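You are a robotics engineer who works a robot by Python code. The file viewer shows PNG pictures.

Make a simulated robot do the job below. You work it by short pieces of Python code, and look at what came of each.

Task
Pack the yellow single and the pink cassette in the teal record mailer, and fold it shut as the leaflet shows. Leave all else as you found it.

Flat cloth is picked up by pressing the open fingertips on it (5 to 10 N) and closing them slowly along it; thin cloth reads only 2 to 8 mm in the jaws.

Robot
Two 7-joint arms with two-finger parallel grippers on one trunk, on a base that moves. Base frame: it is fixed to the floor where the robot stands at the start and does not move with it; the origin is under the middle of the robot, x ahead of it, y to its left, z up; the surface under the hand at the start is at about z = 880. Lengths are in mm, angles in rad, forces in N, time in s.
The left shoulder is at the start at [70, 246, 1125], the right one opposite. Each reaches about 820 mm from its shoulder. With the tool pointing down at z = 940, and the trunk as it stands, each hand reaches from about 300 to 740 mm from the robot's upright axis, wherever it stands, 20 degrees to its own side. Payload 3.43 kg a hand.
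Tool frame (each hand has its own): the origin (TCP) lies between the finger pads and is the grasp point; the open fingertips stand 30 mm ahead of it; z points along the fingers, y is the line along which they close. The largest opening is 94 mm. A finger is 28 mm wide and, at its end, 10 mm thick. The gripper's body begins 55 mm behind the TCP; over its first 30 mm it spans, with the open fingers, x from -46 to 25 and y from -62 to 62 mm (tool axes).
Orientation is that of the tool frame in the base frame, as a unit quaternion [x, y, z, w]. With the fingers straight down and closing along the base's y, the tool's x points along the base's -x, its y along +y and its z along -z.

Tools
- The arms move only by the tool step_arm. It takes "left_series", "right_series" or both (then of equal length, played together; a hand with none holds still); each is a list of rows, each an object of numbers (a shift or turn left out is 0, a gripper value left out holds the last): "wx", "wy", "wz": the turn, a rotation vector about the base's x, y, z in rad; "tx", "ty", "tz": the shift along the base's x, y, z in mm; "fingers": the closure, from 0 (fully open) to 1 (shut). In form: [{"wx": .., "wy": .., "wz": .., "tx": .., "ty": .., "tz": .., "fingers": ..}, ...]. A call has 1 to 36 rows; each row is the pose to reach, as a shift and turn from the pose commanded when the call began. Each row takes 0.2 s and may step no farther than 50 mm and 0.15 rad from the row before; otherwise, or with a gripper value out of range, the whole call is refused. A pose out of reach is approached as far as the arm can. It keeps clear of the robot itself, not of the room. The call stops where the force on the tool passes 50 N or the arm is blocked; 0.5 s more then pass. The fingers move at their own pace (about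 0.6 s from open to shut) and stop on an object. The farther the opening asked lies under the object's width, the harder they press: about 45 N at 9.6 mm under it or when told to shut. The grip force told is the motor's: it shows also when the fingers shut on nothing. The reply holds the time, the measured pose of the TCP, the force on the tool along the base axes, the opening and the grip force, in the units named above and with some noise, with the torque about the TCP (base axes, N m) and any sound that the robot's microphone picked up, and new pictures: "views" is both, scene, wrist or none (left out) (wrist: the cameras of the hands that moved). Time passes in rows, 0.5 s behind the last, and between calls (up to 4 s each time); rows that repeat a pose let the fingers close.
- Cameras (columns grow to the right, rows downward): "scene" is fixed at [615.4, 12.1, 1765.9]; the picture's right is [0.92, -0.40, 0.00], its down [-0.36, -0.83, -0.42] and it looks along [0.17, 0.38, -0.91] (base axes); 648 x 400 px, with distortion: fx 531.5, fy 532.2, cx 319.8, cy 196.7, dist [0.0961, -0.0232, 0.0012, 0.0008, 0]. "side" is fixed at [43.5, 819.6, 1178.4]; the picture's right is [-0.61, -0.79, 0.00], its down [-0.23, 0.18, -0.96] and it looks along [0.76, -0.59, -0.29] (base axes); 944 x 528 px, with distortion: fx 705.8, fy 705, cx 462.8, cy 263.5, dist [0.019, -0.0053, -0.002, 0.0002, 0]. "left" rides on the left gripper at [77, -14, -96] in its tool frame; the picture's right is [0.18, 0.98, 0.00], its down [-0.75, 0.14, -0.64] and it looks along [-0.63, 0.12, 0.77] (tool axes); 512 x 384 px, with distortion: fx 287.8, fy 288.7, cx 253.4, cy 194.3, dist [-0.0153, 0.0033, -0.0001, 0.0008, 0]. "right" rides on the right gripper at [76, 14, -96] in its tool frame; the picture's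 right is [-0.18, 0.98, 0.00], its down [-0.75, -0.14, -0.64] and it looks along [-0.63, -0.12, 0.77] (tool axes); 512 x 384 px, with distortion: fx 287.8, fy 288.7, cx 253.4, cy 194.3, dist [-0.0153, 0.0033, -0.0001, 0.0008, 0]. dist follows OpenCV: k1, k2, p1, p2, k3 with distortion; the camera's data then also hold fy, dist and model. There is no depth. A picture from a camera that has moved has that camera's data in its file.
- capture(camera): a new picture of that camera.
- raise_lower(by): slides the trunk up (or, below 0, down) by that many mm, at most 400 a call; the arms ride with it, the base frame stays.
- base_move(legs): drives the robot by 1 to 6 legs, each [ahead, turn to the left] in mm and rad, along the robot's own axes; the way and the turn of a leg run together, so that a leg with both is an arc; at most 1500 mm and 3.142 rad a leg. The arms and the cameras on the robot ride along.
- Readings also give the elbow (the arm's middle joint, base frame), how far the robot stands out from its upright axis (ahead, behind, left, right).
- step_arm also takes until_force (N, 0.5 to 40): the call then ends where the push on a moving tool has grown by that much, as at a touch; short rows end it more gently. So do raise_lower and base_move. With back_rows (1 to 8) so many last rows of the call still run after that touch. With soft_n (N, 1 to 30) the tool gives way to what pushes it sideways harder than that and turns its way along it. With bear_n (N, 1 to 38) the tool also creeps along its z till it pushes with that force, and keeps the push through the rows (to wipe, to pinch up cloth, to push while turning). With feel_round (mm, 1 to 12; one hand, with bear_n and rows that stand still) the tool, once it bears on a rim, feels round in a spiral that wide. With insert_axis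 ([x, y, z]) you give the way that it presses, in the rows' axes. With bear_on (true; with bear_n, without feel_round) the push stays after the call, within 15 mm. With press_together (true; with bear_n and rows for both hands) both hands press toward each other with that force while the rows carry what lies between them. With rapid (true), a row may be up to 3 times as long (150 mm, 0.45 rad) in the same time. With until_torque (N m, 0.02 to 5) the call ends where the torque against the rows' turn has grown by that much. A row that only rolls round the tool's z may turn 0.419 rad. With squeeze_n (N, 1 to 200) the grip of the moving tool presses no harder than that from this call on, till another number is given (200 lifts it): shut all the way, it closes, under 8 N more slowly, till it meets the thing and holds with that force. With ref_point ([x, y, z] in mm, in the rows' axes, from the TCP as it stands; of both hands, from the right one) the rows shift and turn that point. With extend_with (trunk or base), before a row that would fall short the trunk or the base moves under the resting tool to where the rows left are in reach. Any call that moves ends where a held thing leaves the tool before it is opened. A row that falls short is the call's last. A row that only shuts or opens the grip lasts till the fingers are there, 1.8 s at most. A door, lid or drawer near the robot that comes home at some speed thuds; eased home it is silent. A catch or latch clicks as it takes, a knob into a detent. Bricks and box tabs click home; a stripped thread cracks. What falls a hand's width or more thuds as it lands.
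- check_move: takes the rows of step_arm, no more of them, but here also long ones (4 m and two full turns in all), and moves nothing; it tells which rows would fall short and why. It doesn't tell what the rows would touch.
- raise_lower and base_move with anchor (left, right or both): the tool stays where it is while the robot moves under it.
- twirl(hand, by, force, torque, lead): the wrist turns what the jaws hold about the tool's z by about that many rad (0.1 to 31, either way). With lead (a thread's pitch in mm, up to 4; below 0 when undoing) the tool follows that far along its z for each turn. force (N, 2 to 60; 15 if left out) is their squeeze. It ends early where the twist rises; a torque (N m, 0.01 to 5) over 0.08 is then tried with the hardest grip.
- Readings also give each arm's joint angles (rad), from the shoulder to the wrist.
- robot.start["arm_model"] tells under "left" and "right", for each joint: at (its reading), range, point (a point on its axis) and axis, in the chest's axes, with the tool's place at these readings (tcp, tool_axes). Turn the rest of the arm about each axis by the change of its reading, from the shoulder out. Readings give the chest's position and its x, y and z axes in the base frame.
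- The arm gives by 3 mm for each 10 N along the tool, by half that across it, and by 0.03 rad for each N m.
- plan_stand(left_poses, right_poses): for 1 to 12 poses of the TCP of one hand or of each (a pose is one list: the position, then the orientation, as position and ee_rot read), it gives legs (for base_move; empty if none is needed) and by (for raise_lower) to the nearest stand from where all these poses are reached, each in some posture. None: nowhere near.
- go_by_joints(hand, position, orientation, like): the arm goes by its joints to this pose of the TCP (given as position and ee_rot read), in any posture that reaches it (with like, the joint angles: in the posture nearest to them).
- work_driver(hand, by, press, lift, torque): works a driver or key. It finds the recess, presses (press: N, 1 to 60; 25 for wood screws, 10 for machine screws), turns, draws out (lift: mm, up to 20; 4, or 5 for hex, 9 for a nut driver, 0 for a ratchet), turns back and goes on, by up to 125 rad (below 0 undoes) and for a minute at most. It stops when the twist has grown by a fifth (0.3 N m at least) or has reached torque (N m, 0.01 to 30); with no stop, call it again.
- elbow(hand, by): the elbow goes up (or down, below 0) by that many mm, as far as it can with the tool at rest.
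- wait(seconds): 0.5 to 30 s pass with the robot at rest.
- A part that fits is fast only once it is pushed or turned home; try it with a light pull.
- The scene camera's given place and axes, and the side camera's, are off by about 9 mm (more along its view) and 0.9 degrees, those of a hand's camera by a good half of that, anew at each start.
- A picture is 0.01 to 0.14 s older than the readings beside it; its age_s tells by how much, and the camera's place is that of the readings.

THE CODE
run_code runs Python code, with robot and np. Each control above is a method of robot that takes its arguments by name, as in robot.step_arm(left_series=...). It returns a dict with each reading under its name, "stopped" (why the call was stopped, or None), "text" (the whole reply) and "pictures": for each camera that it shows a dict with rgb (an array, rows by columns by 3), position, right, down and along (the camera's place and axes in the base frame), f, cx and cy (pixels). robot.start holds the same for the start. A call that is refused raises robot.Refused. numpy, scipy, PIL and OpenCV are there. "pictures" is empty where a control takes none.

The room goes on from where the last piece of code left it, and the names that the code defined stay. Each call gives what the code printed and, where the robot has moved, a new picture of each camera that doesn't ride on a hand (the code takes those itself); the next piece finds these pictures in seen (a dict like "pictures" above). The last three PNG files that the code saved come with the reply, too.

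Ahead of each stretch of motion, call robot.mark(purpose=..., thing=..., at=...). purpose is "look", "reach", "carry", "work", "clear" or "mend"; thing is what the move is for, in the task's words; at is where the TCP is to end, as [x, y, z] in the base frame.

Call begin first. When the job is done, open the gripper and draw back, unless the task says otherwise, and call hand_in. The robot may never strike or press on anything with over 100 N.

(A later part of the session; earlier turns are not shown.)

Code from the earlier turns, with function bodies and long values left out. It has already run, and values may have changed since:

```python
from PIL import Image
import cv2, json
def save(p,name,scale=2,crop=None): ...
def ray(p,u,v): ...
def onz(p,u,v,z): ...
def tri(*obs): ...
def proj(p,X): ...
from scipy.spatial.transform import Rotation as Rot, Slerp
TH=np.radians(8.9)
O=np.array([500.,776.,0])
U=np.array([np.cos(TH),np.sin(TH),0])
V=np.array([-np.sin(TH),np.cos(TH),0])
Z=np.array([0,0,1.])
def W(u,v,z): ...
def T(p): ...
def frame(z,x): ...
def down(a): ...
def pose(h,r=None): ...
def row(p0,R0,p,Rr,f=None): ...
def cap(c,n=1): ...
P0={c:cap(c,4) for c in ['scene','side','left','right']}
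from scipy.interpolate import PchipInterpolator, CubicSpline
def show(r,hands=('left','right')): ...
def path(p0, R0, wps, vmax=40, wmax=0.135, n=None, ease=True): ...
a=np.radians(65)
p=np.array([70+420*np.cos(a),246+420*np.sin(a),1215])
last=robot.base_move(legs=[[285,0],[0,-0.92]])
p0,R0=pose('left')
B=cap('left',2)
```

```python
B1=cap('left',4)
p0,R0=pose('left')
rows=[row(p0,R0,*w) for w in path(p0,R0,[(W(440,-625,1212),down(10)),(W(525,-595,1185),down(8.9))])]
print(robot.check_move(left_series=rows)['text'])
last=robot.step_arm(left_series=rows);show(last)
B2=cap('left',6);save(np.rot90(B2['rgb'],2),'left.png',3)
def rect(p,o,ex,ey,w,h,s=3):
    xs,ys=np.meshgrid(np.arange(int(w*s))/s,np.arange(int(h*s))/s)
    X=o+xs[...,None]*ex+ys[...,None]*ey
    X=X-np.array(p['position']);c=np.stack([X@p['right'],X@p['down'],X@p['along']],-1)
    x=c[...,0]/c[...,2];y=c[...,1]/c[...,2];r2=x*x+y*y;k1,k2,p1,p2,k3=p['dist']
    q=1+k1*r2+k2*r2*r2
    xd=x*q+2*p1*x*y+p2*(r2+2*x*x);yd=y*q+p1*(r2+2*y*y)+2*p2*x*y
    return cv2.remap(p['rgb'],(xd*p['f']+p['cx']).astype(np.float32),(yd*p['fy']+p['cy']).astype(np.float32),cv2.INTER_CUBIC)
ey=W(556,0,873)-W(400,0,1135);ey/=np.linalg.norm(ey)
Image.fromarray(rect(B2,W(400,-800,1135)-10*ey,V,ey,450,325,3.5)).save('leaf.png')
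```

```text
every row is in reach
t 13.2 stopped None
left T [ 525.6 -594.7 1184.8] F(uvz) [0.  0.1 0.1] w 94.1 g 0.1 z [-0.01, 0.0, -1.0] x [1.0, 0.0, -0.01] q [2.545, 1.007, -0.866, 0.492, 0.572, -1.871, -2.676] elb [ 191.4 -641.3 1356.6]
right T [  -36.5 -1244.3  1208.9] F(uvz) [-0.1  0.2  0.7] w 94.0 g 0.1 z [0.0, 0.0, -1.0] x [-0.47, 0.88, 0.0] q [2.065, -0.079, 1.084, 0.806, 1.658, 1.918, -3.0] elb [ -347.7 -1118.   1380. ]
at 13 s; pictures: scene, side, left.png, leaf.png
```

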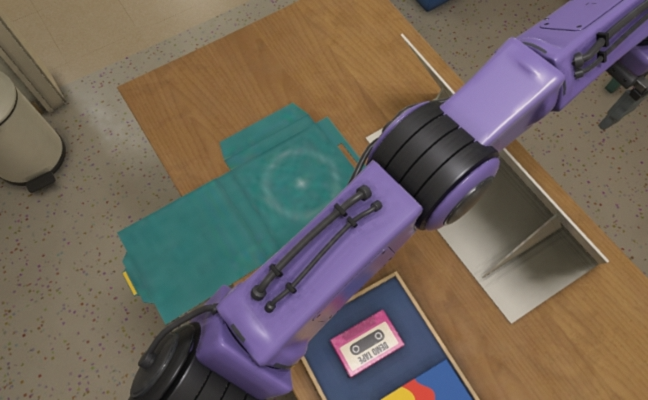

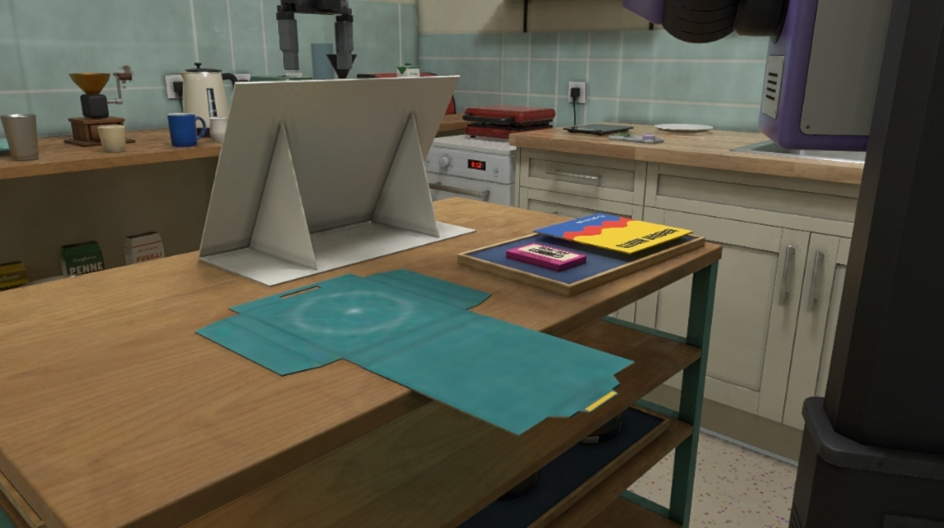

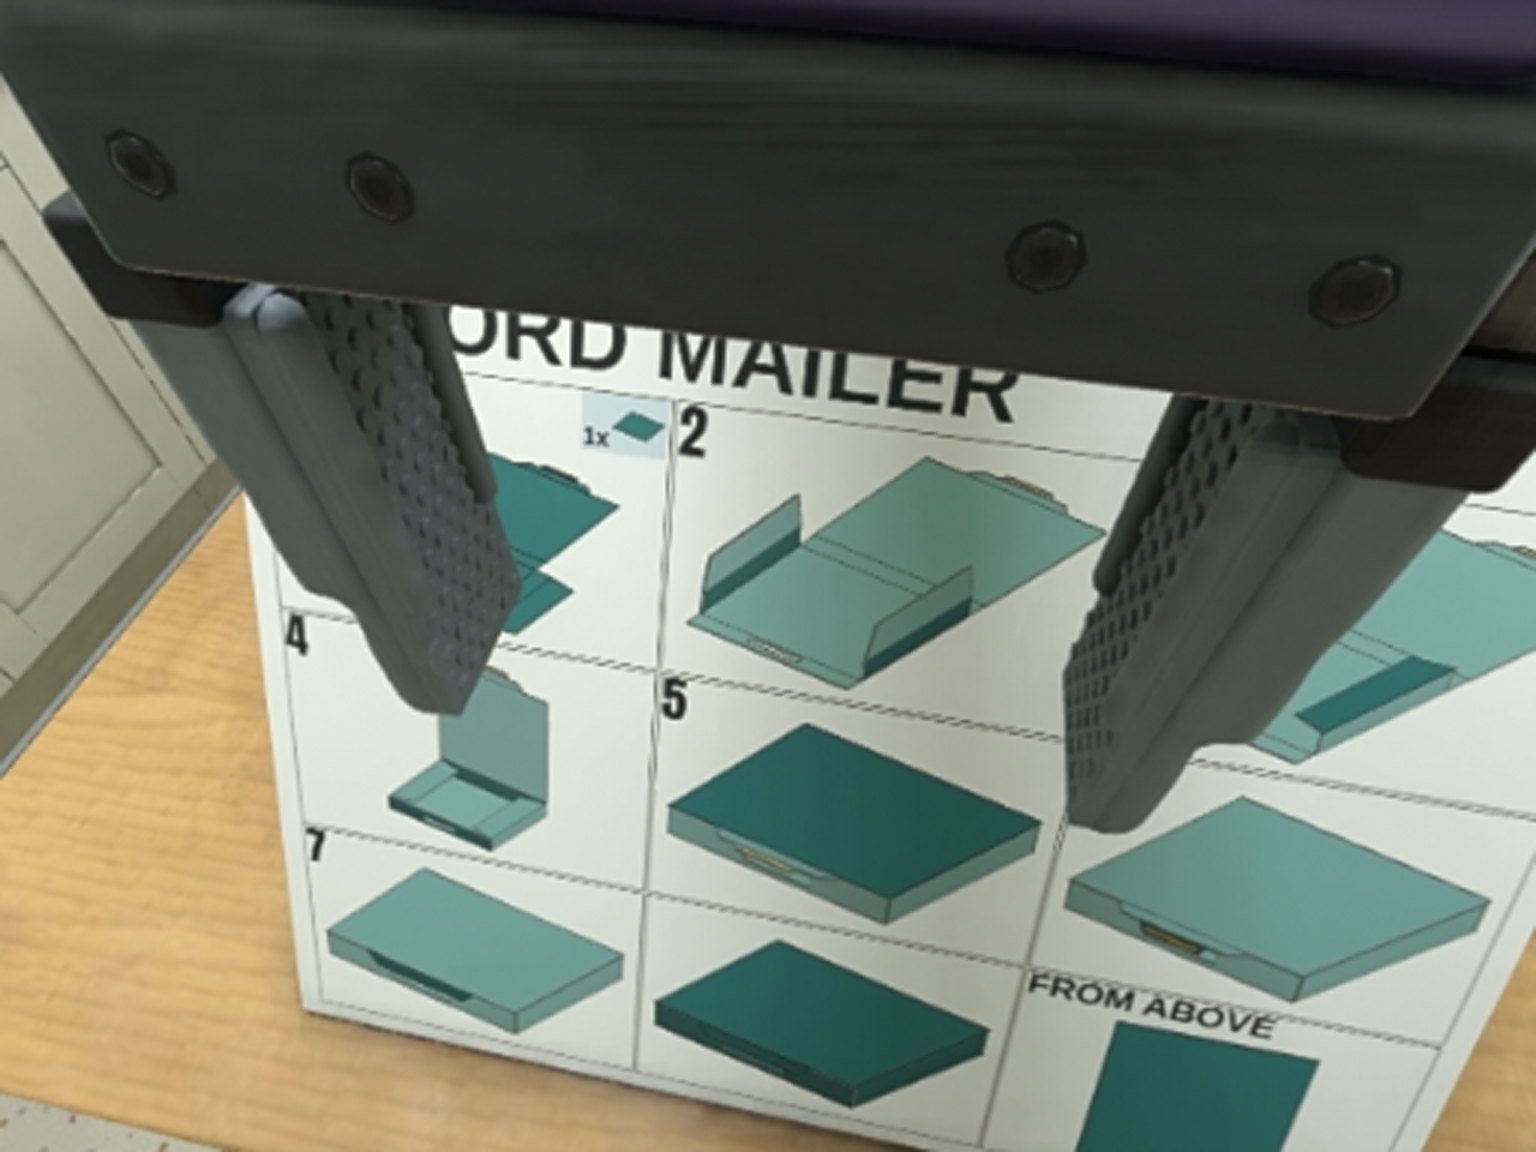

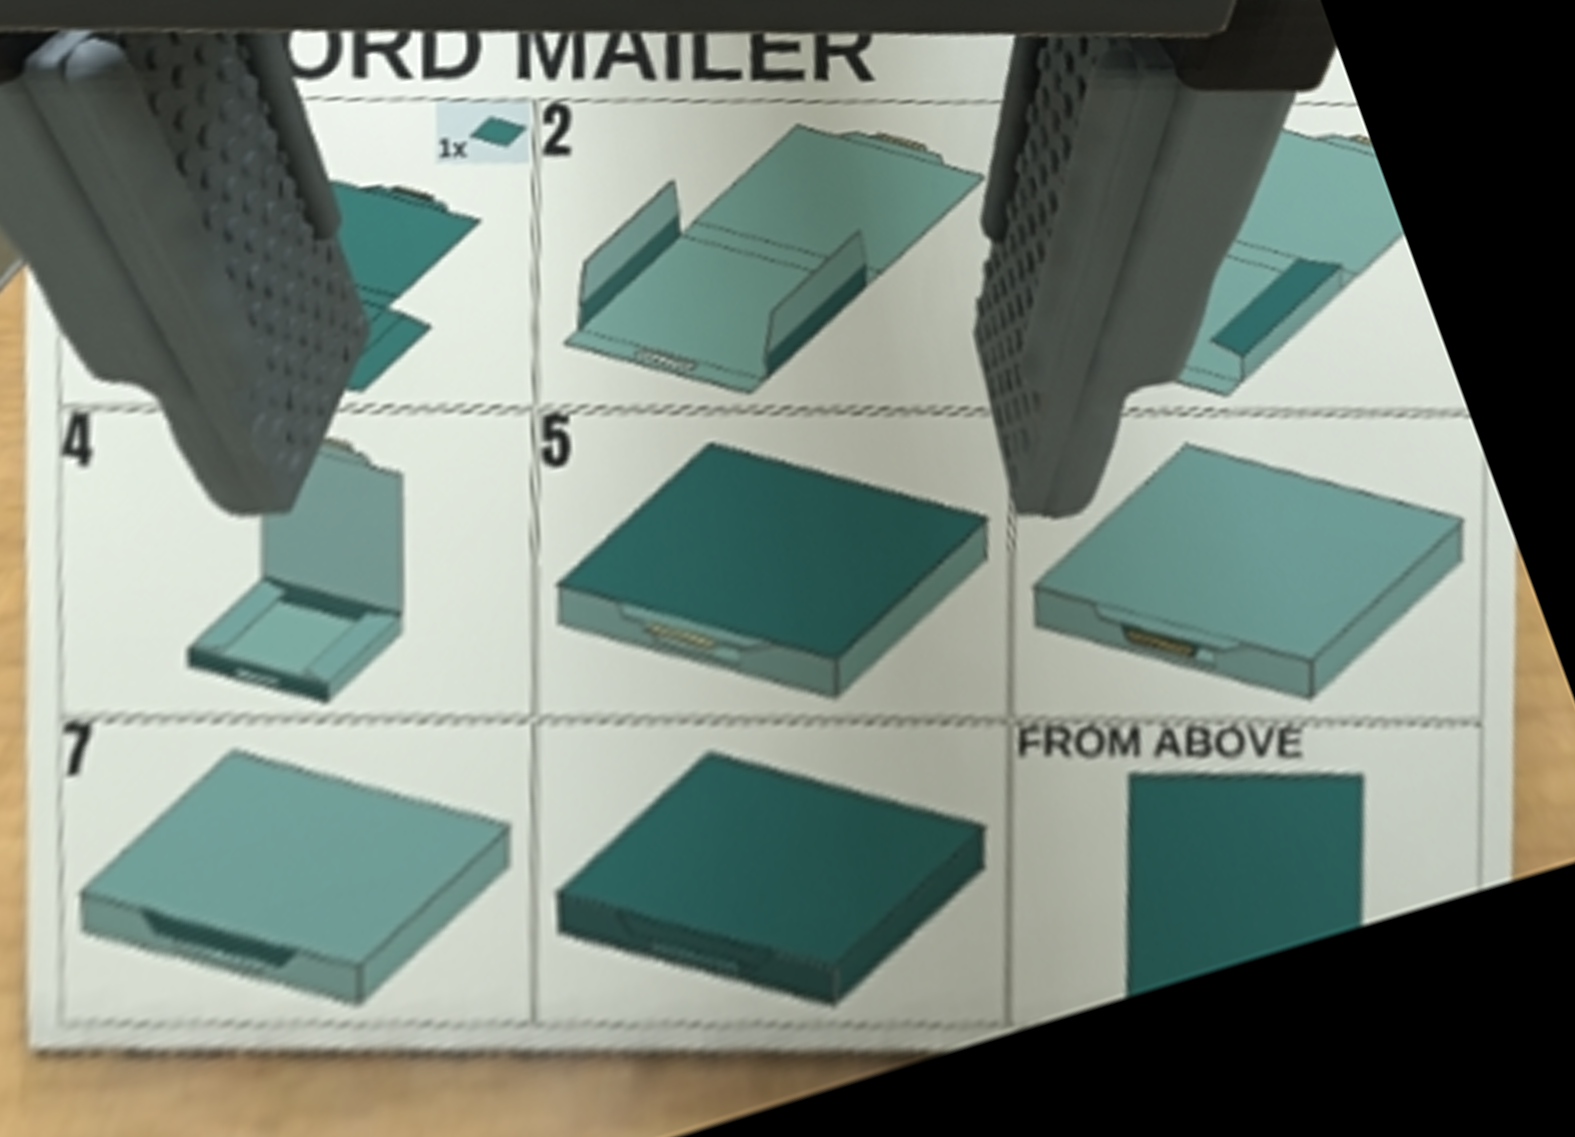

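```python
B2=cap('left',12)
a=rect(B2,W(400,-800,1135)-10*ey+150*V+115*ey,V,ey,280,95,6)
b=rect(B2,W(400,-800,1135)-10*ey+10*V+205*ey,V,ey,280,95,6)
Image.fromarray(np.vstack([a,b])).save('leaf.png')
def top(p,u0,u1,v0,v1,z,s=3): # u up, v left
    return rect(p,W(u1,v1,z),-V,-U,v1-v0,u1-u0,s)
def grid(im,u0,u1,v0,v1,s,step=20):
    im=im.copy()
    for u in range(int(np.ceil(u0/step))*step,int(u1)+1,step):
        y=int((u1-u)*s);cv2.line(im,(0,y),(12,y),(255,255,0),1);cv2.putText(im,str(u),(14,y+4),0,0.4,(255,255,0),1)
    for v in range(int(np.ceil(v0/step))*step,int(v1)+1,step):
        x=int((v1-v)*s);cv2.line(im,(x,0),(x,12),(255,255,0),1);cv2.putText(im,str(-v),(x-12,24),0,0.4,(255,255,0),1)
    return im
a=grid(top(P0['scene'],-180,350,-580,-200,875,2.4),-180,350,-580,-200,2.4)
b=grid(top(P0['side'],-180,350,-580,-200,875,2.4),-180,350,-580,-200,2.4)
Image.fromarray(np.hstack([a,b])).save('top.png')
```

```text
at 13 s; pictures: leaf.png, top.png
```

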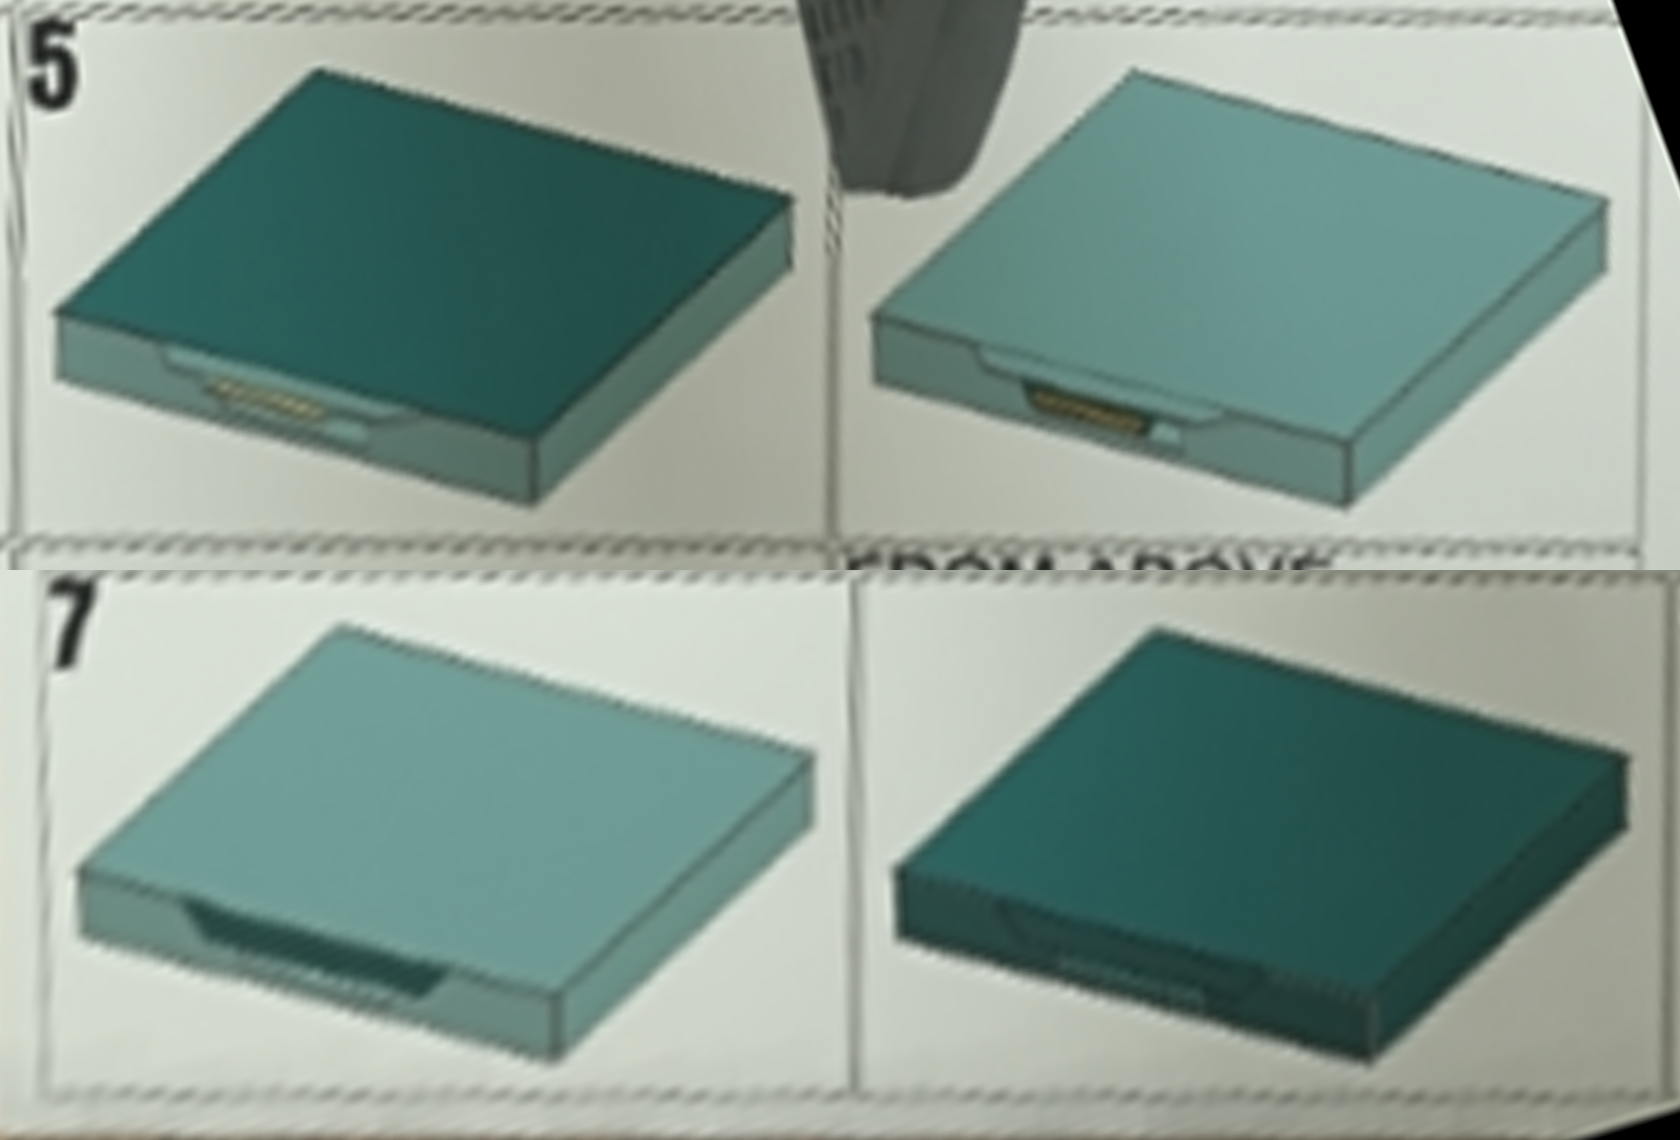

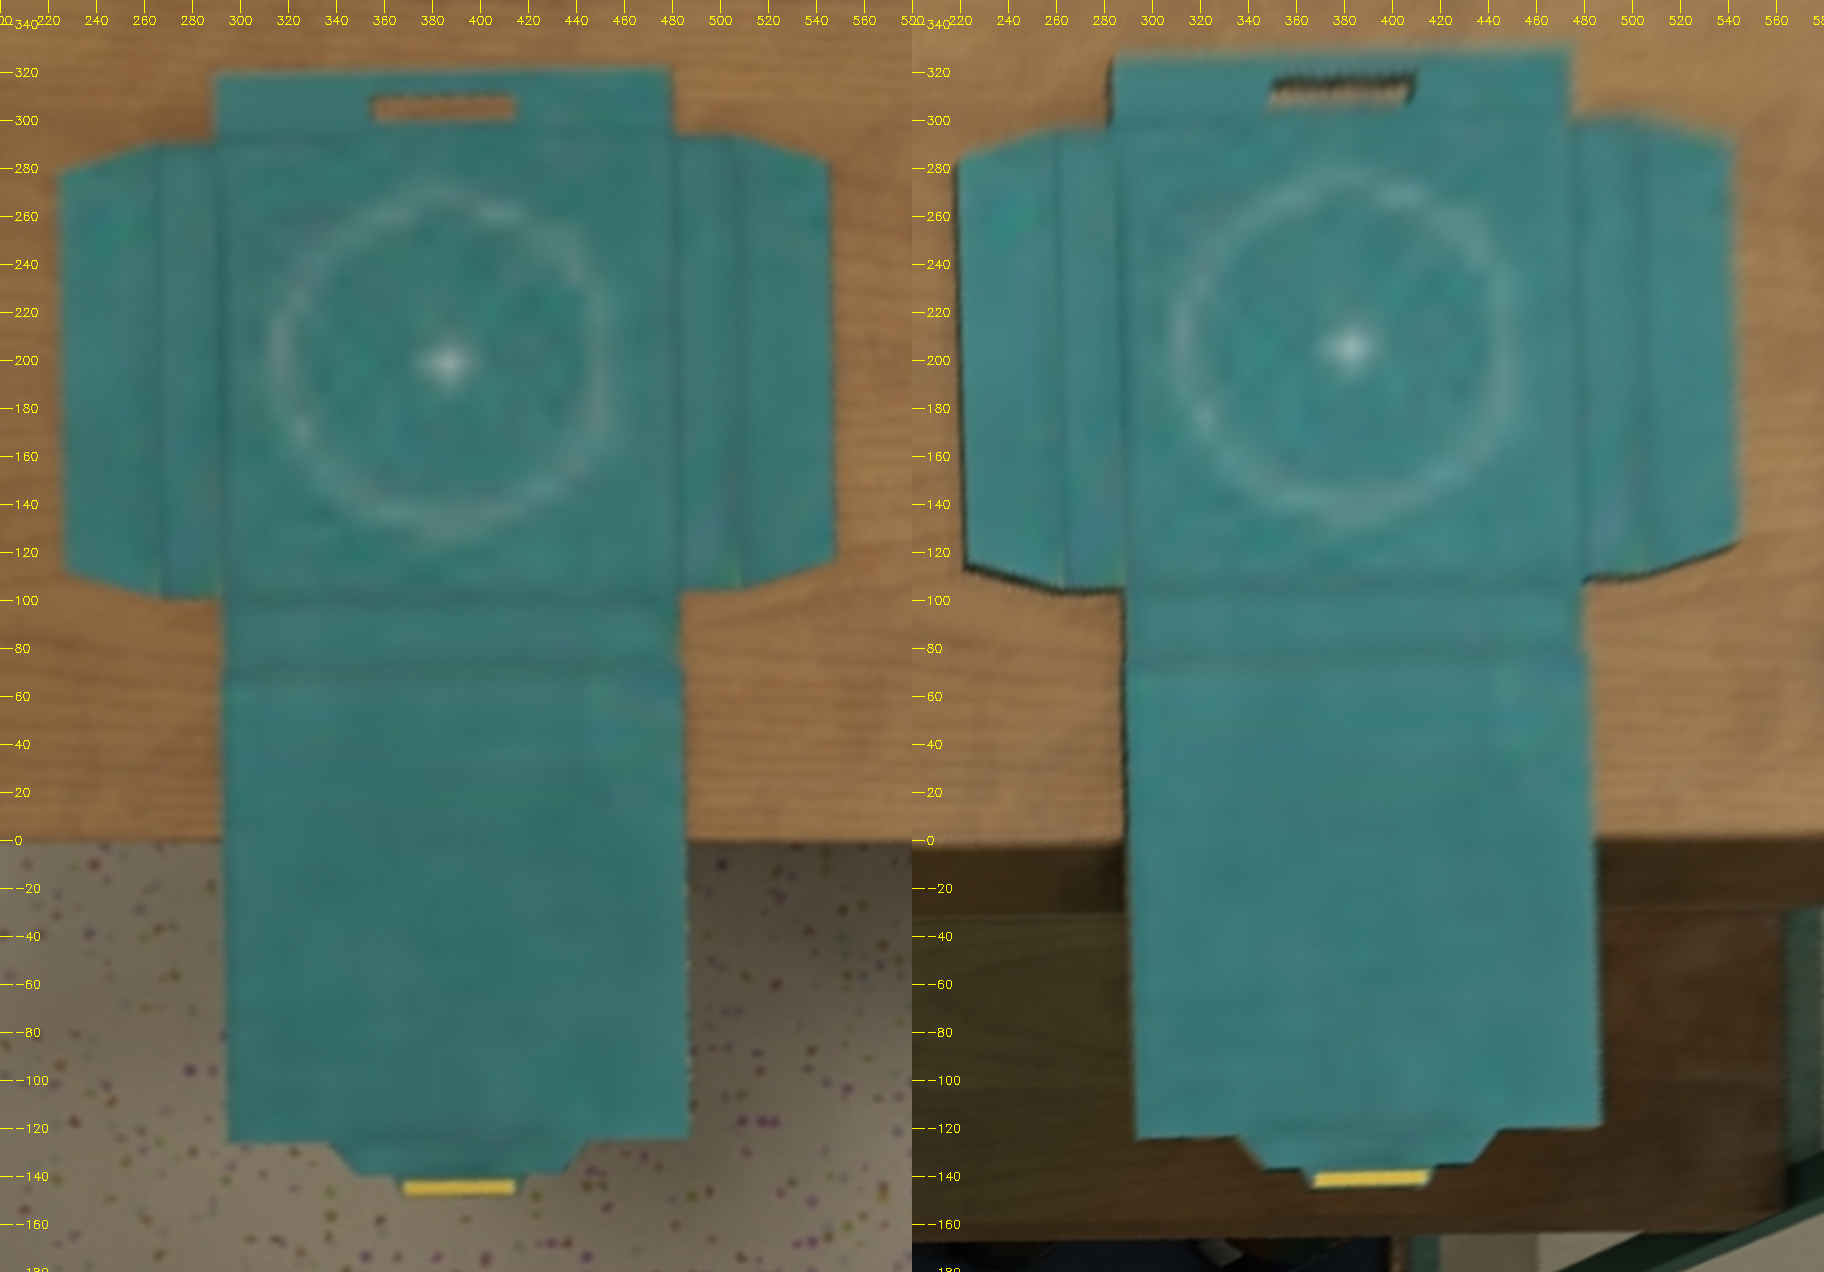

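```python
P1={c:cap(c,8) for c in ['scene','side']}
def crop(p,box,s,marks=None):
    im=cv2.resize(np.ascontiguousarray(p['rgb'][box[1]:box[3],box[0]:box[2]]),None,fx=s,fy=s,interpolation=cv2.INTER_CUBIC)
    st=10 if s>=4 else 20
    for x in range((box[0]//st+1)*st,box[2],st):
        X=int((x-box[0]+.5)*s);cv2.line(im,(X,0),(X,8),(255,0,0),1);cv2.putText(im,str(x),(X-12,20),0,0.38,(255,0,0),1)
    for y in range((box[1]//st+1)*st,box[3],st):
        Y=int((y-box[1]+.5)*s);cv2.line(im,(0,Y),(8,Y),(255,0,0),1);cv2.putText(im,str(y),(10,Y+4),0,0.38,(255,0,0),1)
    return im
def sv(im,n):Image.fromarray(im).save(n)
sv(crop(P1['side'],(450,200,730,310),6),'a.png')
sv(crop(P0['right'],(60,50,450,290),4),'b.png')
sv(crop(B1,(0,0,440,250),4),'c.png')
```

```text
at 13 s; pictures: a.png, b.png, c.png
```

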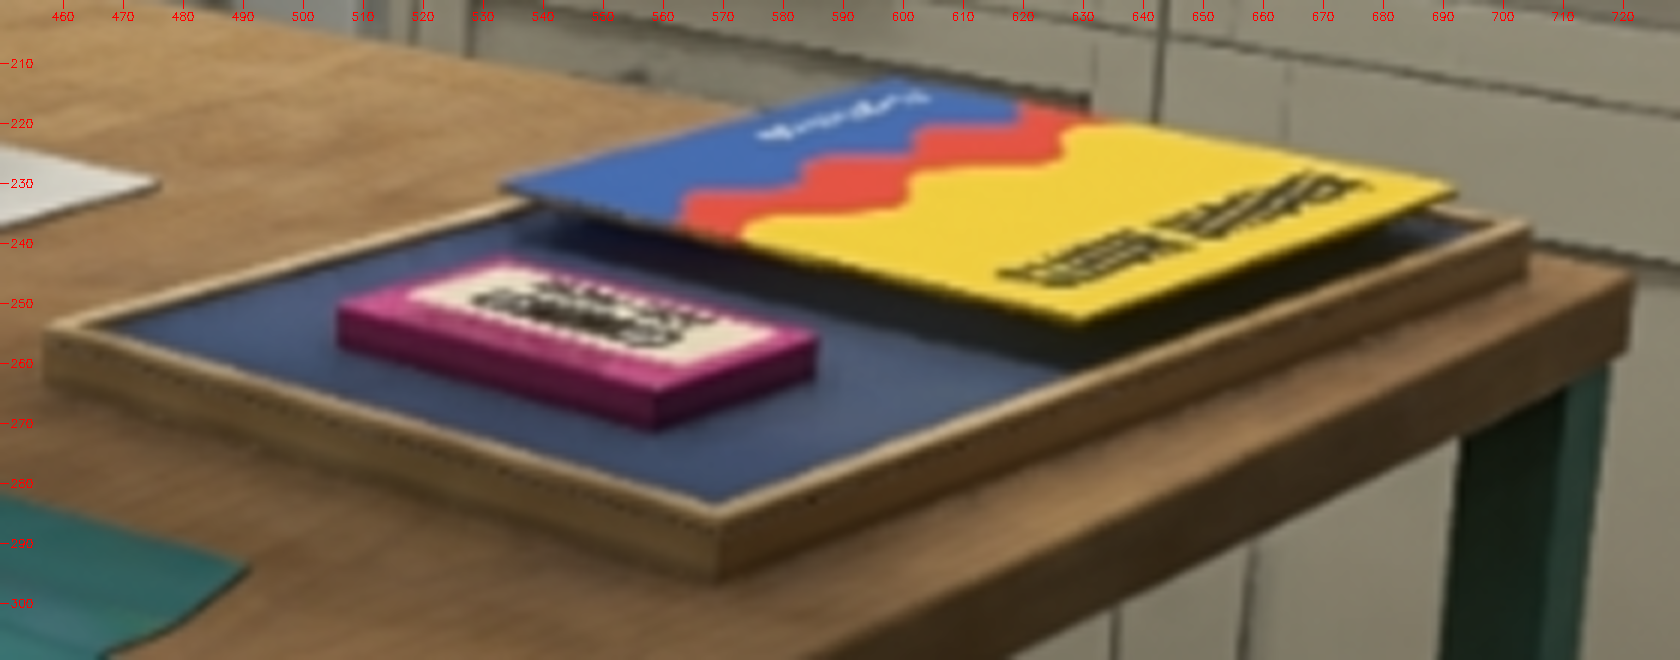

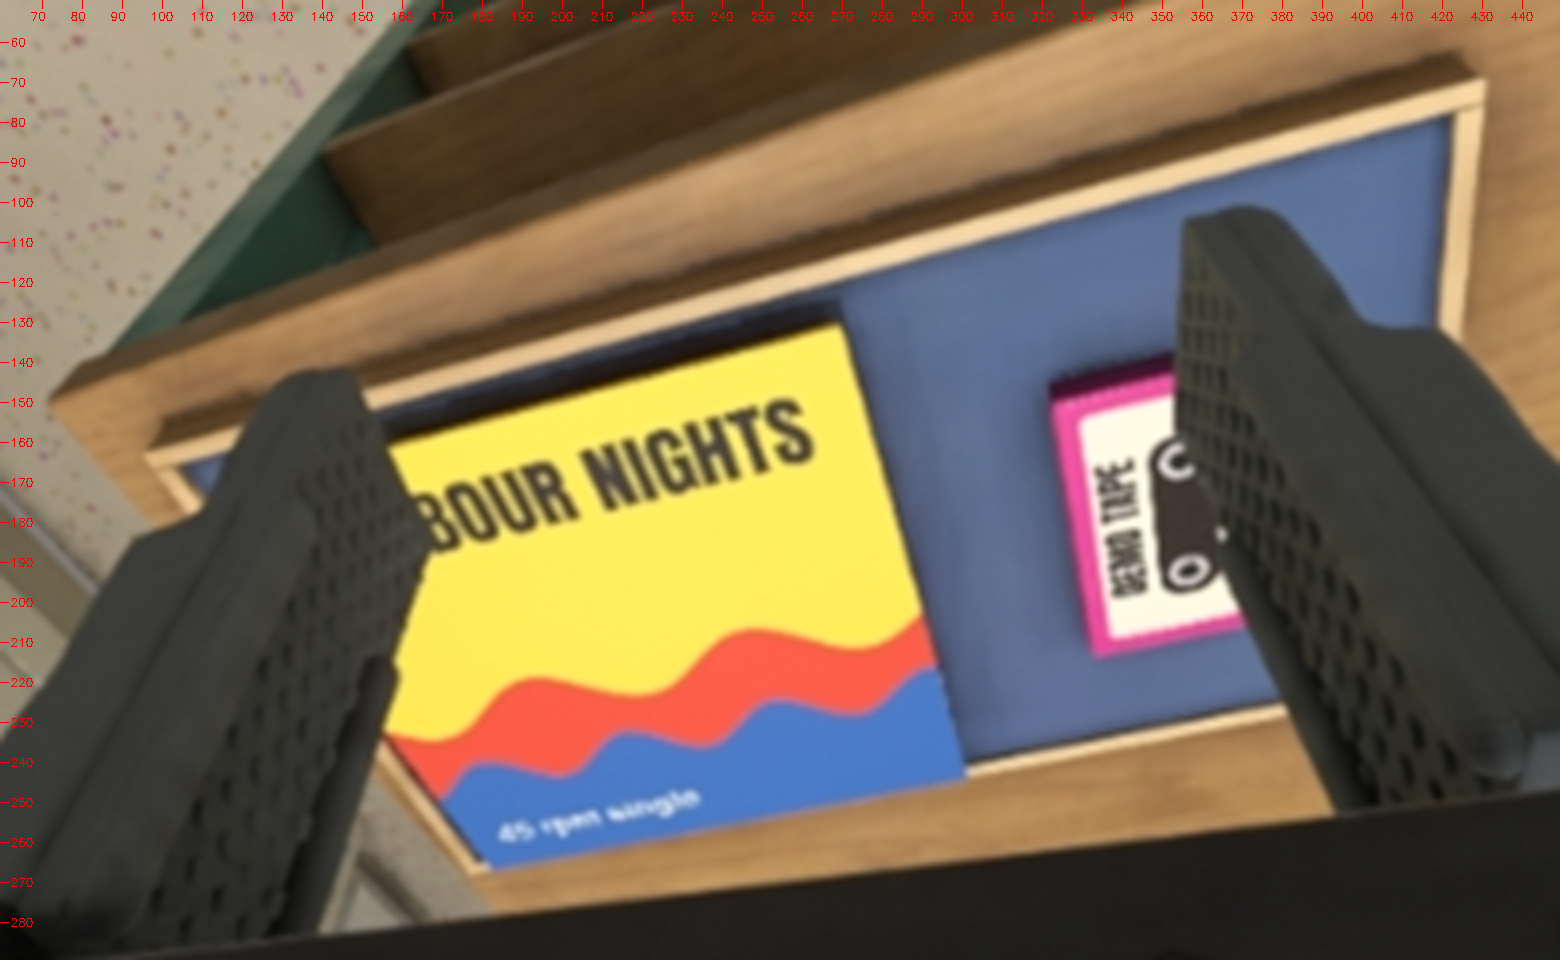

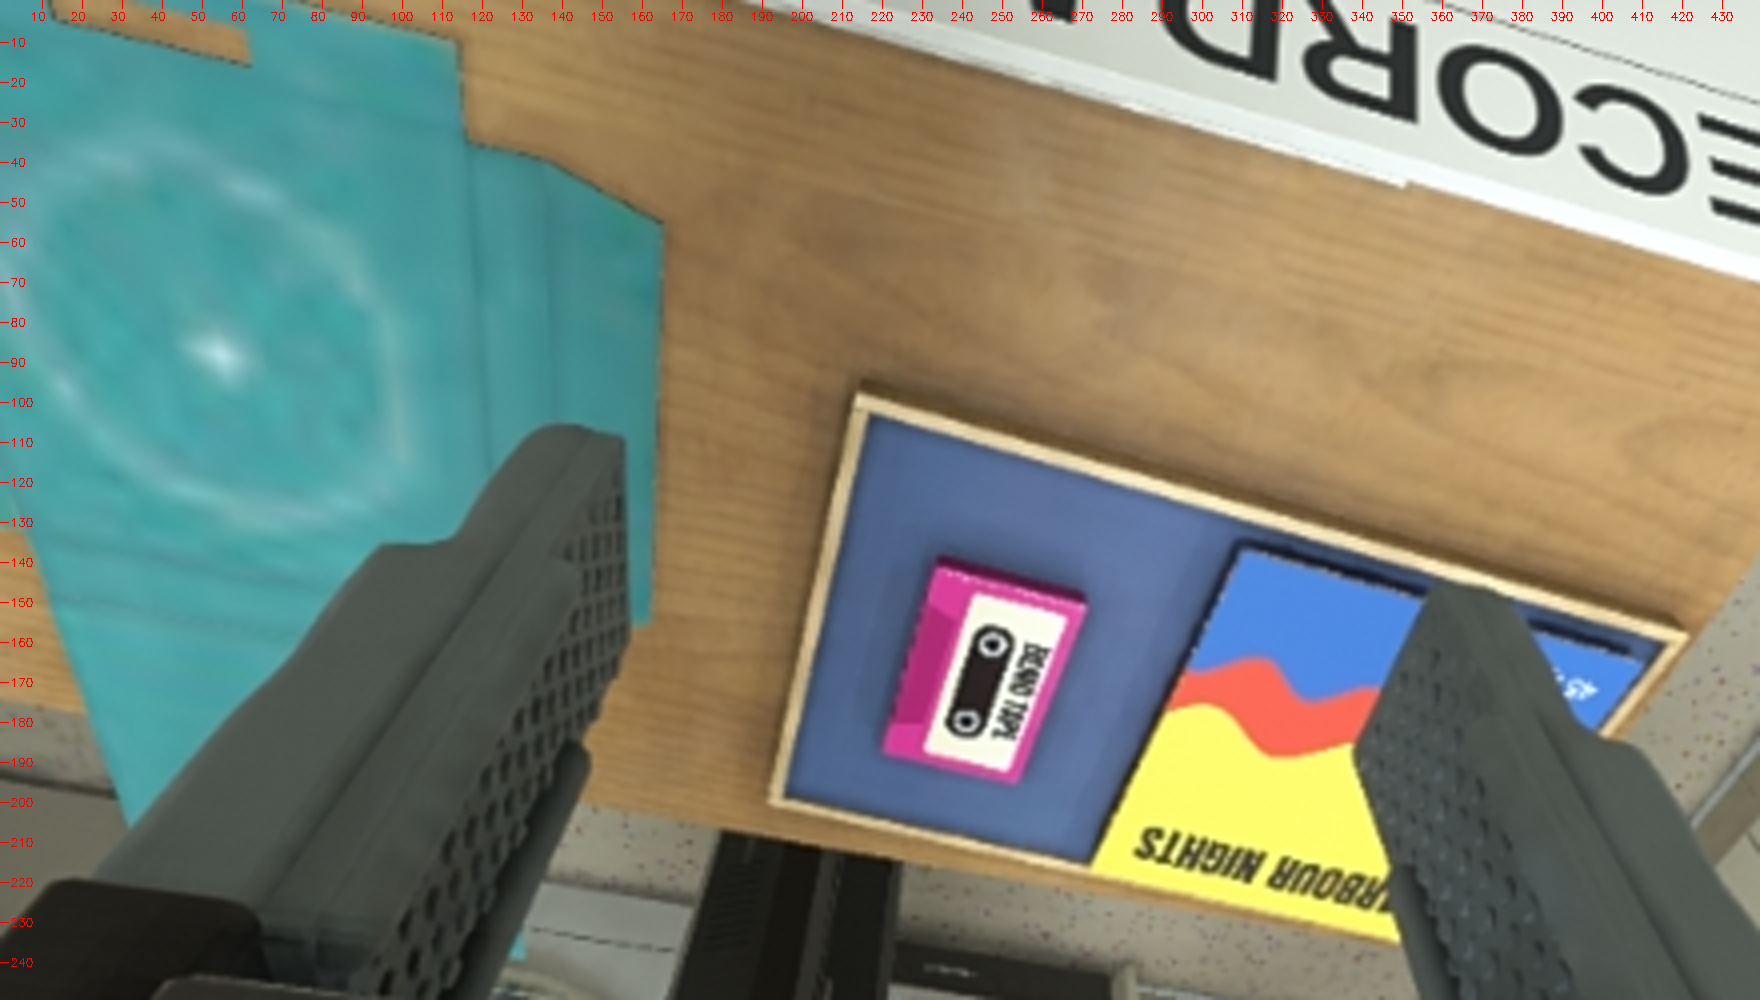

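```python
from scipy.optimize import least_squares
from scipy.ndimage import map_coordinates, gaussian_filter
for p,n in [(P0['scene'],'scene'),(P0['side'],'side'),(P1['scene'],'scene'),(P1['side'],'side'),(P0['left'],'left'),(P0['right'],'right'),(B1,'left'),(B2,'left')]: p['cam']=n
CAL={c:np.zeros(6) for c in ['scene','side','left','right']}
def corr(p,cal=None):
    c=(cal or CAL)[p['cam']];M=np.stack([p['right'],p['down'],p['along']],1)
    u_,_,vt=np.linalg.svd(M);M=u_@vt
    q=dict(p);q['position']=np.array(p['position'])+M@c[:3];M=M@Rot.from_rotvec(c[3:]/1000).as_matrix()
    q['right'],q['down'],q['along']=M.T;return q
def Wv(X): X=np.array(X,float);return O+X[...,0:1]*U+X[...,1:2]*V+X[...,2:3]*Z
def pj(p,X):
    X=Wv(X)-p['position'];zc=X@p['along'];x=X@p['right']/zc;y=X@p['down']/zc;r2=x*x+y*y;k1,k2,p1,p2,k3=p['dist'];q=1+k1*r2+k2*r2*r2
    return np.stack([(x*q+2*p1*x*y+p2*(r2+2*x*x))*p['f']+p['cx'],(y*q+p1*(r2+2*y*y)+2*p2*x*y)*p['fy']+p['cy']],-1)
def place(pts,cu,cv_,yaw,z):
    pts=np.array(pts,float);a=np.radians(yaw);c,s=np.cos(a),np.sin(a)
    return np.stack([cu+c*pts[:,0]-s*pts[:,1],cv_+s*pts[:,0]+c*pts[:,1],z+(pts[:,2] if pts.shape[1]>2 else 0*pts[:,0])],1)
def box(a,b): return [(a/2,b/2),(-a/2,b/2),(-a/2,-b/2),(a/2,-b/2)] # FL,NL,NR,FR
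G=dict(z0=873,tu=0,tv=-500,tyaw=0,tw=1000,mu=198,mv=-387,myaw=0.7,hw=95,hl=96,fw=123,sw=161,sl=84,le=323,lw=96.5,
 ru=134,rv=-790,ryaw=-2,ra=210,rb=365,rh=14,cu=130,cv=-685,cyaw=-2,ca=100,cb=64,cz=890,su=135,sv=-865,syaw=-2,sa=180,sb=180,sz=900,
 s1u=400,s1v=-366,s1z=1135,s2u=402,s2v=-785,s2z=1135)
def model(g):
    m={};zt=g['z0']+2
    t=place([(0,g['tw']/2),(0,-g['tw']/2),(600,g['tw']/2),(600,-g['tw']/2)],g['tu'],g['tv'],g['tyaw'],g['z0']);m.update(zip(['tNL','tNR','tFL','tFR'],t))
    t=place([(g['fw'],g['hw']),(g['fw'],-g['hw']),(g['sl'],g['sw']),(-g['sl'],g['sw']),(g['sl'],-g['sw']),(-g['sl'],-g['sw']),(-g['le'],g['lw']),(-g['le'],-g['lw']),(-128,g['lw']),(-128,-g['lw'])],g['mu'],g['mv'],g['myaw'],zt)
    m.update(zip(['fL','fR','lF','lN','rF','rN','dL','dR','eL','eR'],t))
    for k,z in [('r',g['z0']+g['rh']),('c',g['cz']),('s',g['sz'])]:
        m.update(zip([k+x for x in ['FL','NL','NR','FR']],place(box(g[k+'a'],g[k+'b']),g[k+'u'],g[k+'v'],g[k+'yaw'],z)))
    m['rNLb']=m['rNL']-[0,0,g['rh']]
    m['s1']=np.array([g['s1u'],g['s1v'],g['s1z']]);m['s2']=np.array([g['s2u'],g['s2v'],g['s2z']])
    return m
OBS=[(P0['side'],dict(rFL=(456.8,254.2),rNL=(569,286.2),rNLb=(569,296.5),rNR=(704.8,237.2),cFL=(505.8,250.3),cNL=(558.7,264.8),cNR=(585.8,255.2),cFR=(534.2,242.3),sFL=(532.8,230.3),sNL=(629.5,252.7),sNR=(692.5,230.8),sFR=(598.3,212.3),tNR=(721.8,245.3),rN=(491.2,294.2),lF=(195,331),lN=(281.8,374.5),fL=(228.5,308),fR=(350,273.3),dL=(519,434.5),dR=(634,361.3),s1=(234.3,82.5),s2=(459.5,75))),
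(P0['right'],dict(rNL=(431,69),rNR=(95.3,163.5),rFR=(177,268.5),sNL=(270,130.3),sFL=(301.3,243.8),sFR=(182.5,267.3),cNR=(322.3,150.3),cFR=(333.3,214),tNR=(71.5,149.8),rN=(481,116.5))),
(B1,dict(rFL=(213.5,97.8),rNL=(191.5,200.8),rFR=(421.8,158.3),cFL=(233.5,141.3),cFR=(271.3,150.3),cNR=(253.8,195.8),cNL=(220,187.8),sFL=(309.8,136.8),sNL=(271,218),sFR=(409.5,164.5),fR=(113.8,10),rF=(165.3,55.3),rN=(162.3,156),s2=(502,86))),
(P0['scene'],dict(rNL=(288.5,331.7),rFL=(396.5,271.3),cNL=(330.1,340.1),cFL=(383.7,309.3),cFR=(404.1,344.1),cNR=(350.5,376.1),sFL=(445.3,358.9),dL=(117.7,232.5),dR=(165.7,323.7),lF=(292.9,102.1),lN=(219.7,141.3),fL=(327.7,116.9),fR=(382.9,188.5),rF=(386.9,228.5),rN=(310.5,277.3),tNL=(117.7,86.5),s1=(401.5,34.5),s2=(608,261.5))),
(P0['left'],dict(dR=(63,118.3),dL=(229,120),lN=(272.3,252.5),tNL=(429.5,205.5)))]
keys=list(G);cams=list(CAL)
def unpack(x):
    return dict(zip(keys,x[:len(keys)])),{c:x[len(keys)+6*i:len(keys)+6*i+6] for i,c in enumerate(cams)}
SIG={'scene':[4,4,7,9,9,9],'side':[4,4,7,9,9,9],'left':[2.5,2.5,4,5,5,5],'right':[2.5,2.5,4,5,5,5]}
def res(x):
    g,cal=unpack(x);m=model(g);r=[]
    for p,o in OBS:
        q=corr(p,cal);r.append(((pj(q,np.array([m[k] for k in o]))-np.array(list(o.values())))/0.6).ravel())
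    for c in cams:r.append(cal[c]/SIG[c])
    return np.concatenate(r)
x0=np.r_[[G[k] for k in keys],np.zeros(24)]
sol=least_squares(res,x0,loss='soft_l1');G1,CAL=unpack(sol.x)
sd=np.sqrt(np.diag(np.linalg.inv(sol.jac.T@sol.jac)))
print({k:(round(G1[k],1),round(s,1)) for k,s in zip(keys,sd)});print(CAL)
m=model(G1)
for p,o in OBS:
    e=pj(corr(p),np.array([m[k] for k in o]))-np.array(list(o.values()));print(p['cam'],np.sqrt((e**2).mean()).round(2),[(k,x.round(1).tolist()) for k,x in zip(o,e) if np.abs(x).max()>1])
```

```text
Traceback (most recent call last):
  File "code11", line 49, in <module>
    sd=np.sqrt(np.diag(np.linalg.inv(sol.jac.T@sol.jac)))
                       ~~~~~~~~~~~~~^^^^^^^^^^^^^^^^^^^
numpy.linalg.LinAlgError: Singular matrix
at 13 s; pictures: none, as the robot has not moved
```

```python
def res2(x): return np.r_[res(x),(x[:len(keys)]-x0[:len(keys)])/50]
sol=least_squares(res2,x0,loss='soft_l1');G1,CAL=unpack(sol.x)
sd=np.sqrt(np.diag(np.linalg.inv(sol.jac.T@sol.jac)))
print({k:(float(round(G1[k],1)),float(round(s,1))) for k,s in zip(keys,sd)});print(CAL)
m=model(G1)
for p,o in OBS:
    e=pj(corr(p),np.array([m[k] for k in o]))-np.array(list(o.values()));print(p['cam'],np.sqrt((e**2).mean()).round(2),[(k,x.round(1).tolist()) for k,x in zip(o,e) if np.abs(x).max()>1])
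```

```text
{'z0': (877.6, 2.9), 'tu': (-3.8, 0.8), 'tv': (-499.2, 0.9), 'tyaw': (0.1, 0.2), 'tw': (994.6, 6.4), 'mu': (194.0, 1.2), 'mv': (-385.8, 0.9), 'myaw': (0.9, 0.2), 'hw': (95.3, 0.8), 'hl': (96.0, 50.0), 'fw': (123.6, 1.0), 'sw': (161.5, 1.1), 'sl': (83.3, 0.6), 'le': (324.4, 2.1), 'lw': (96.7, 0.8), 'ru': (129.2, 1.3), 'rv': (-795.1, 1.9), 'ryaw': (-3.0, 0.2), 'ra': (208.4, 1.4), 'rb': (359.9, 2.4), 'rh': (16.1, 0.7), 'cu': (132.7, 1.1), 'cv': (-692.2, 1.3), 'cyaw': (-2.9, 0.4), 'ca': (99.2, 0.9), 'cb': (63.0, 0.7), 'cz': (902.0, 2.9), 'su': (124.8, 1.5), 'sv': (-863.8, 2.3), 'syaw': (-3.1, 0.3), 'sa': (183.1, 1.4), 'sb': (183.0, 1.5), 'sz': (905.1, 2.9), 's1u': (392.9, 2.5), 's1v': (-368.3, 1.8), 's1z': (1143.1, 3.0), 's2u': (392.7, 2.4), 's2v': (-788.6, 2.2), 's2z': (1144.8, 2.8)}
{'scene': array([ -1.2,   0.2, -11.1,   1.1,  -2.9,  -2.3]), 'side': array([-1.7, -2.4, -7.1,  1.5, 12.9,  1.2]), 'left': array([-2.1, -0.7,  7. , -1.4, -1.1, -1.4]), 'right': array([ 0.3,  1.7, 10.4, -1.8,  5.9,  5.6])}
side 0.36 [('rNLb', [-0.3, 1.1]), ('cFR', [-1.0, 0.3])]
right 0.3 []
left 0.33 [('sFR', [0.1, 1.1])]
scene 0.41 [('fR', [1.2, 0.8])]
left 0.16 []
at 13 s; pictures: none, as the robot has not moved
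```

```python
AM=robot.start['arm_model']
def fk(h,q):
    a=AM[h];Rm=np.eye(3);t=np.zeros(3);pts=[]
    for i in range(7):
        p=np.array(a['point'][i]);ax=np.array(a['axis'][i]);ax=ax/np.linalg.norm(ax)
        pts.append(Rm@p+t)
        Ri=Rot.from_rotvec(ax*(q[i]-a['at'][i])).as_matrix()
        t=t+Rm@(p-Ri@p);Rm=Rm@Ri
    return Rm@np.array(a['tcp'])+t,Rm@np.array(a['tool_axes']).T,np.array(pts)
def ik(h,p,M,q0,w=0.5):
    lo,hi=np.array(AM[h]['range']).T
    def f(q):
        a,b,_=fk(h,q);return np.r_[a-p,200*Rot.from_matrix(b@M.T).as_rotvec(),w*(q-q0)]
    s=least_squares(f,np.clip(q0,lo+.06,hi-.06),bounds=(lo+.05,hi-.05));return s.x,np.linalg.norm(s.fun[:6])
def TF(z,x): # orientation given in table axes -> base Rot
    return Rot.from_euler('z',TH)*frame(z,x)
def pitch(b,yaw=0,xs=1):
    b=np.radians(b);y=np.radians(yaw)
    return frame([np.cos(b)*np.cos(y),np.cos(b)*np.sin(y),-np.sin(b)],[-xs*np.sin(y),xs*np.cos(y),0])
np.set_printoptions(precision=2,suppress=True,linewidth=160)
dn=frame([0,0,-1],[-1,0,0])
for st in [(-335,-530,1180),(-400,-530,1180),(-400,-530,1100)]:
    print(st);st=np.array(st)
    for xs in (1,-1):
        q=np.array(last['right_joint angles'])
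        for name,p,Rr in [('mid',(30,-850,1050),pitch(45,-3,xs)),('pre',(-20,-856,905),pitch(8,-3,xs)),('grasp',(20,-858,903),pitch(0,-3,xs)),('lift',(40,-700,980),pitch(10,0,xs)),('place',(90,-386,945),pitch(20,1,xs))]:
            q,e=ik('right',np.array(p)-st,Rr.as_matrix(),q);print(' ',xs,name,round(e,1),q,(fk('right',q)[2][3]+st).round())
```

```text
(-335, -530, 1180)
  1 mid 71.7 [ 1.44  1.82  1.83  2.46  1.02  1.33 -1.23] [ -309. -1064.  1193.]
  1 pre 1.9 [ 1.83  2.52  0.2   2.46  1.58 -0.61 -2.33] [-482. -951. 1093.]
  1 grasp 0.0 [ 2.05  2.49  0.1   2.34  1.52 -0.67 -2.25] [-453. -955. 1048.]
  1 lift 38.7 [ 2.81  2.39 -0.75  2.46  2.32 -1.28 -2.95] [-317. -960.  960.]
  1 place 203.3 [ 2.92  2.52 -1.02  2.32  2.15 -0.82 -2.95] [-305. -925.  933.]
  -1 mid 71.7 [ 2.91 -0.35 -0.54  2.46 -1.83  0.8  -0.29] [-176. -691. 1444.]
  -1 pre 1.9 [ 2.48  1.43 -0.71  2.46 -1.76  1.75 -2.92] [ -235. -1066.  1182.]
  -1 grasp 0.0 [ 2.56  1.61 -0.65  2.34 -1.79  1.61 -2.89] [ -262. -1065.  1142.]
  -1 lift 65.8 [ 2.33  2.52 -0.3   2.46 -1.82  0.62 -2.95] [-419. -939.  994.]
  -1 place 215.4 [ 2.92  2.52 -0.95  2.22 -1.64  0.59 -2.95] [-304. -926.  934.]
(-400, -530, 1180)
  1 mid 25.1 [ 1.43  1.69  1.77  2.46  0.71  1.31 -0.99] [ -334. -1067.  1186.]
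  1 pre 0.0 [ 0.85  1.59  1.18  2.4  -1.49  1.43  0.26] [ -322. -1067.  1158.]
  1 grasp 0.0 [ 0.87  1.46  1.22  2.24 -1.57  1.52  0.28] [ -291. -1061.  1133.]
  1 lift 6.5 [ 0.7   1.09  1.69  2.46 -1.12  1.66 -0.43] [ -224. -1019.  1059.]
  1 place 0.0 [ 0.82 -0.08  1.69  1.56 -1.03  1.91 -0.76] [-120. -723.  987.]
  -1 mid 25.2 [ 2.92 -0.27 -0.36  2.46 -1.31  0.56 -0.57] [-240. -709. 1449.]
  -1 pre 0.0 [ 1.68 -0.35 -0.36  2.4  -0.79  2.63 -2.08] [ -53. -687. 1183.]
  -1 grasp 0.0 [ 1.66 -0.32 -0.37  2.24 -0.75  2.64 -2.11] [ -51. -695. 1177.]
  -1 lift 6.6 [ 2.02  0.47  0.45  2.46 -0.82  2.14 -2.95] [ -80. -895. 1270.]
  -1 place 4.3 [ 1.8  -0.35  0.92  1.58  0.1   1.74 -2.95] [ -69. -655. 1222.]
(-400, -530, 1100)
  1 mid 12.5 [ 1.8   1.66  1.71  2.46  0.82  1.58 -1.15] [ -328. -1067.  1105.]
  1 pre 37.6 [ 0.3   1.73  1.83  2.46 -1.52  1.4   0.36] [ -328. -1067.  1120.]
  1 grasp 2.2 [ 0.33  1.67  1.91  2.46 -1.41  1.4   0.26] [ -321. -1067.  1105.]
  1 lift 45.1 [ 0.63  0.91  1.98  2.46 -1.07  1.8  -0.75] [-204. -989.  946.]
  1 place 0.0 [ 0.84 -0.13  1.83  1.66 -1.08  2.04 -1.02] [-115. -711.  916.]
  -1 mid 100.1 [ 2.92  0.59  0.16  2.46  0.59  0.99 -2.95] [-248. -935. 1330.]
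  -1 pre 37.8 [ 2.14  0.58 -0.29  2.46 -1.54  2.35 -2.74] [-115. -943. 1204.]
  -1 grasp 2.4 [ 2.2   0.54 -0.21  2.46 -1.37  2.3  -2.7 ] [-115. -930. 1222.]
  -1 lift 45.2 [ 2.21  0.42  0.57  2.46 -0.52  2.08 -2.95] [ -98. -880. 1242.]
  -1 place 0.0 [ 2.09 -0.35  1.    1.66  0.37  1.67 -2.95] [ -93. -654. 1216.]
at 13 s; pictures: none, as the robot has not moved
```

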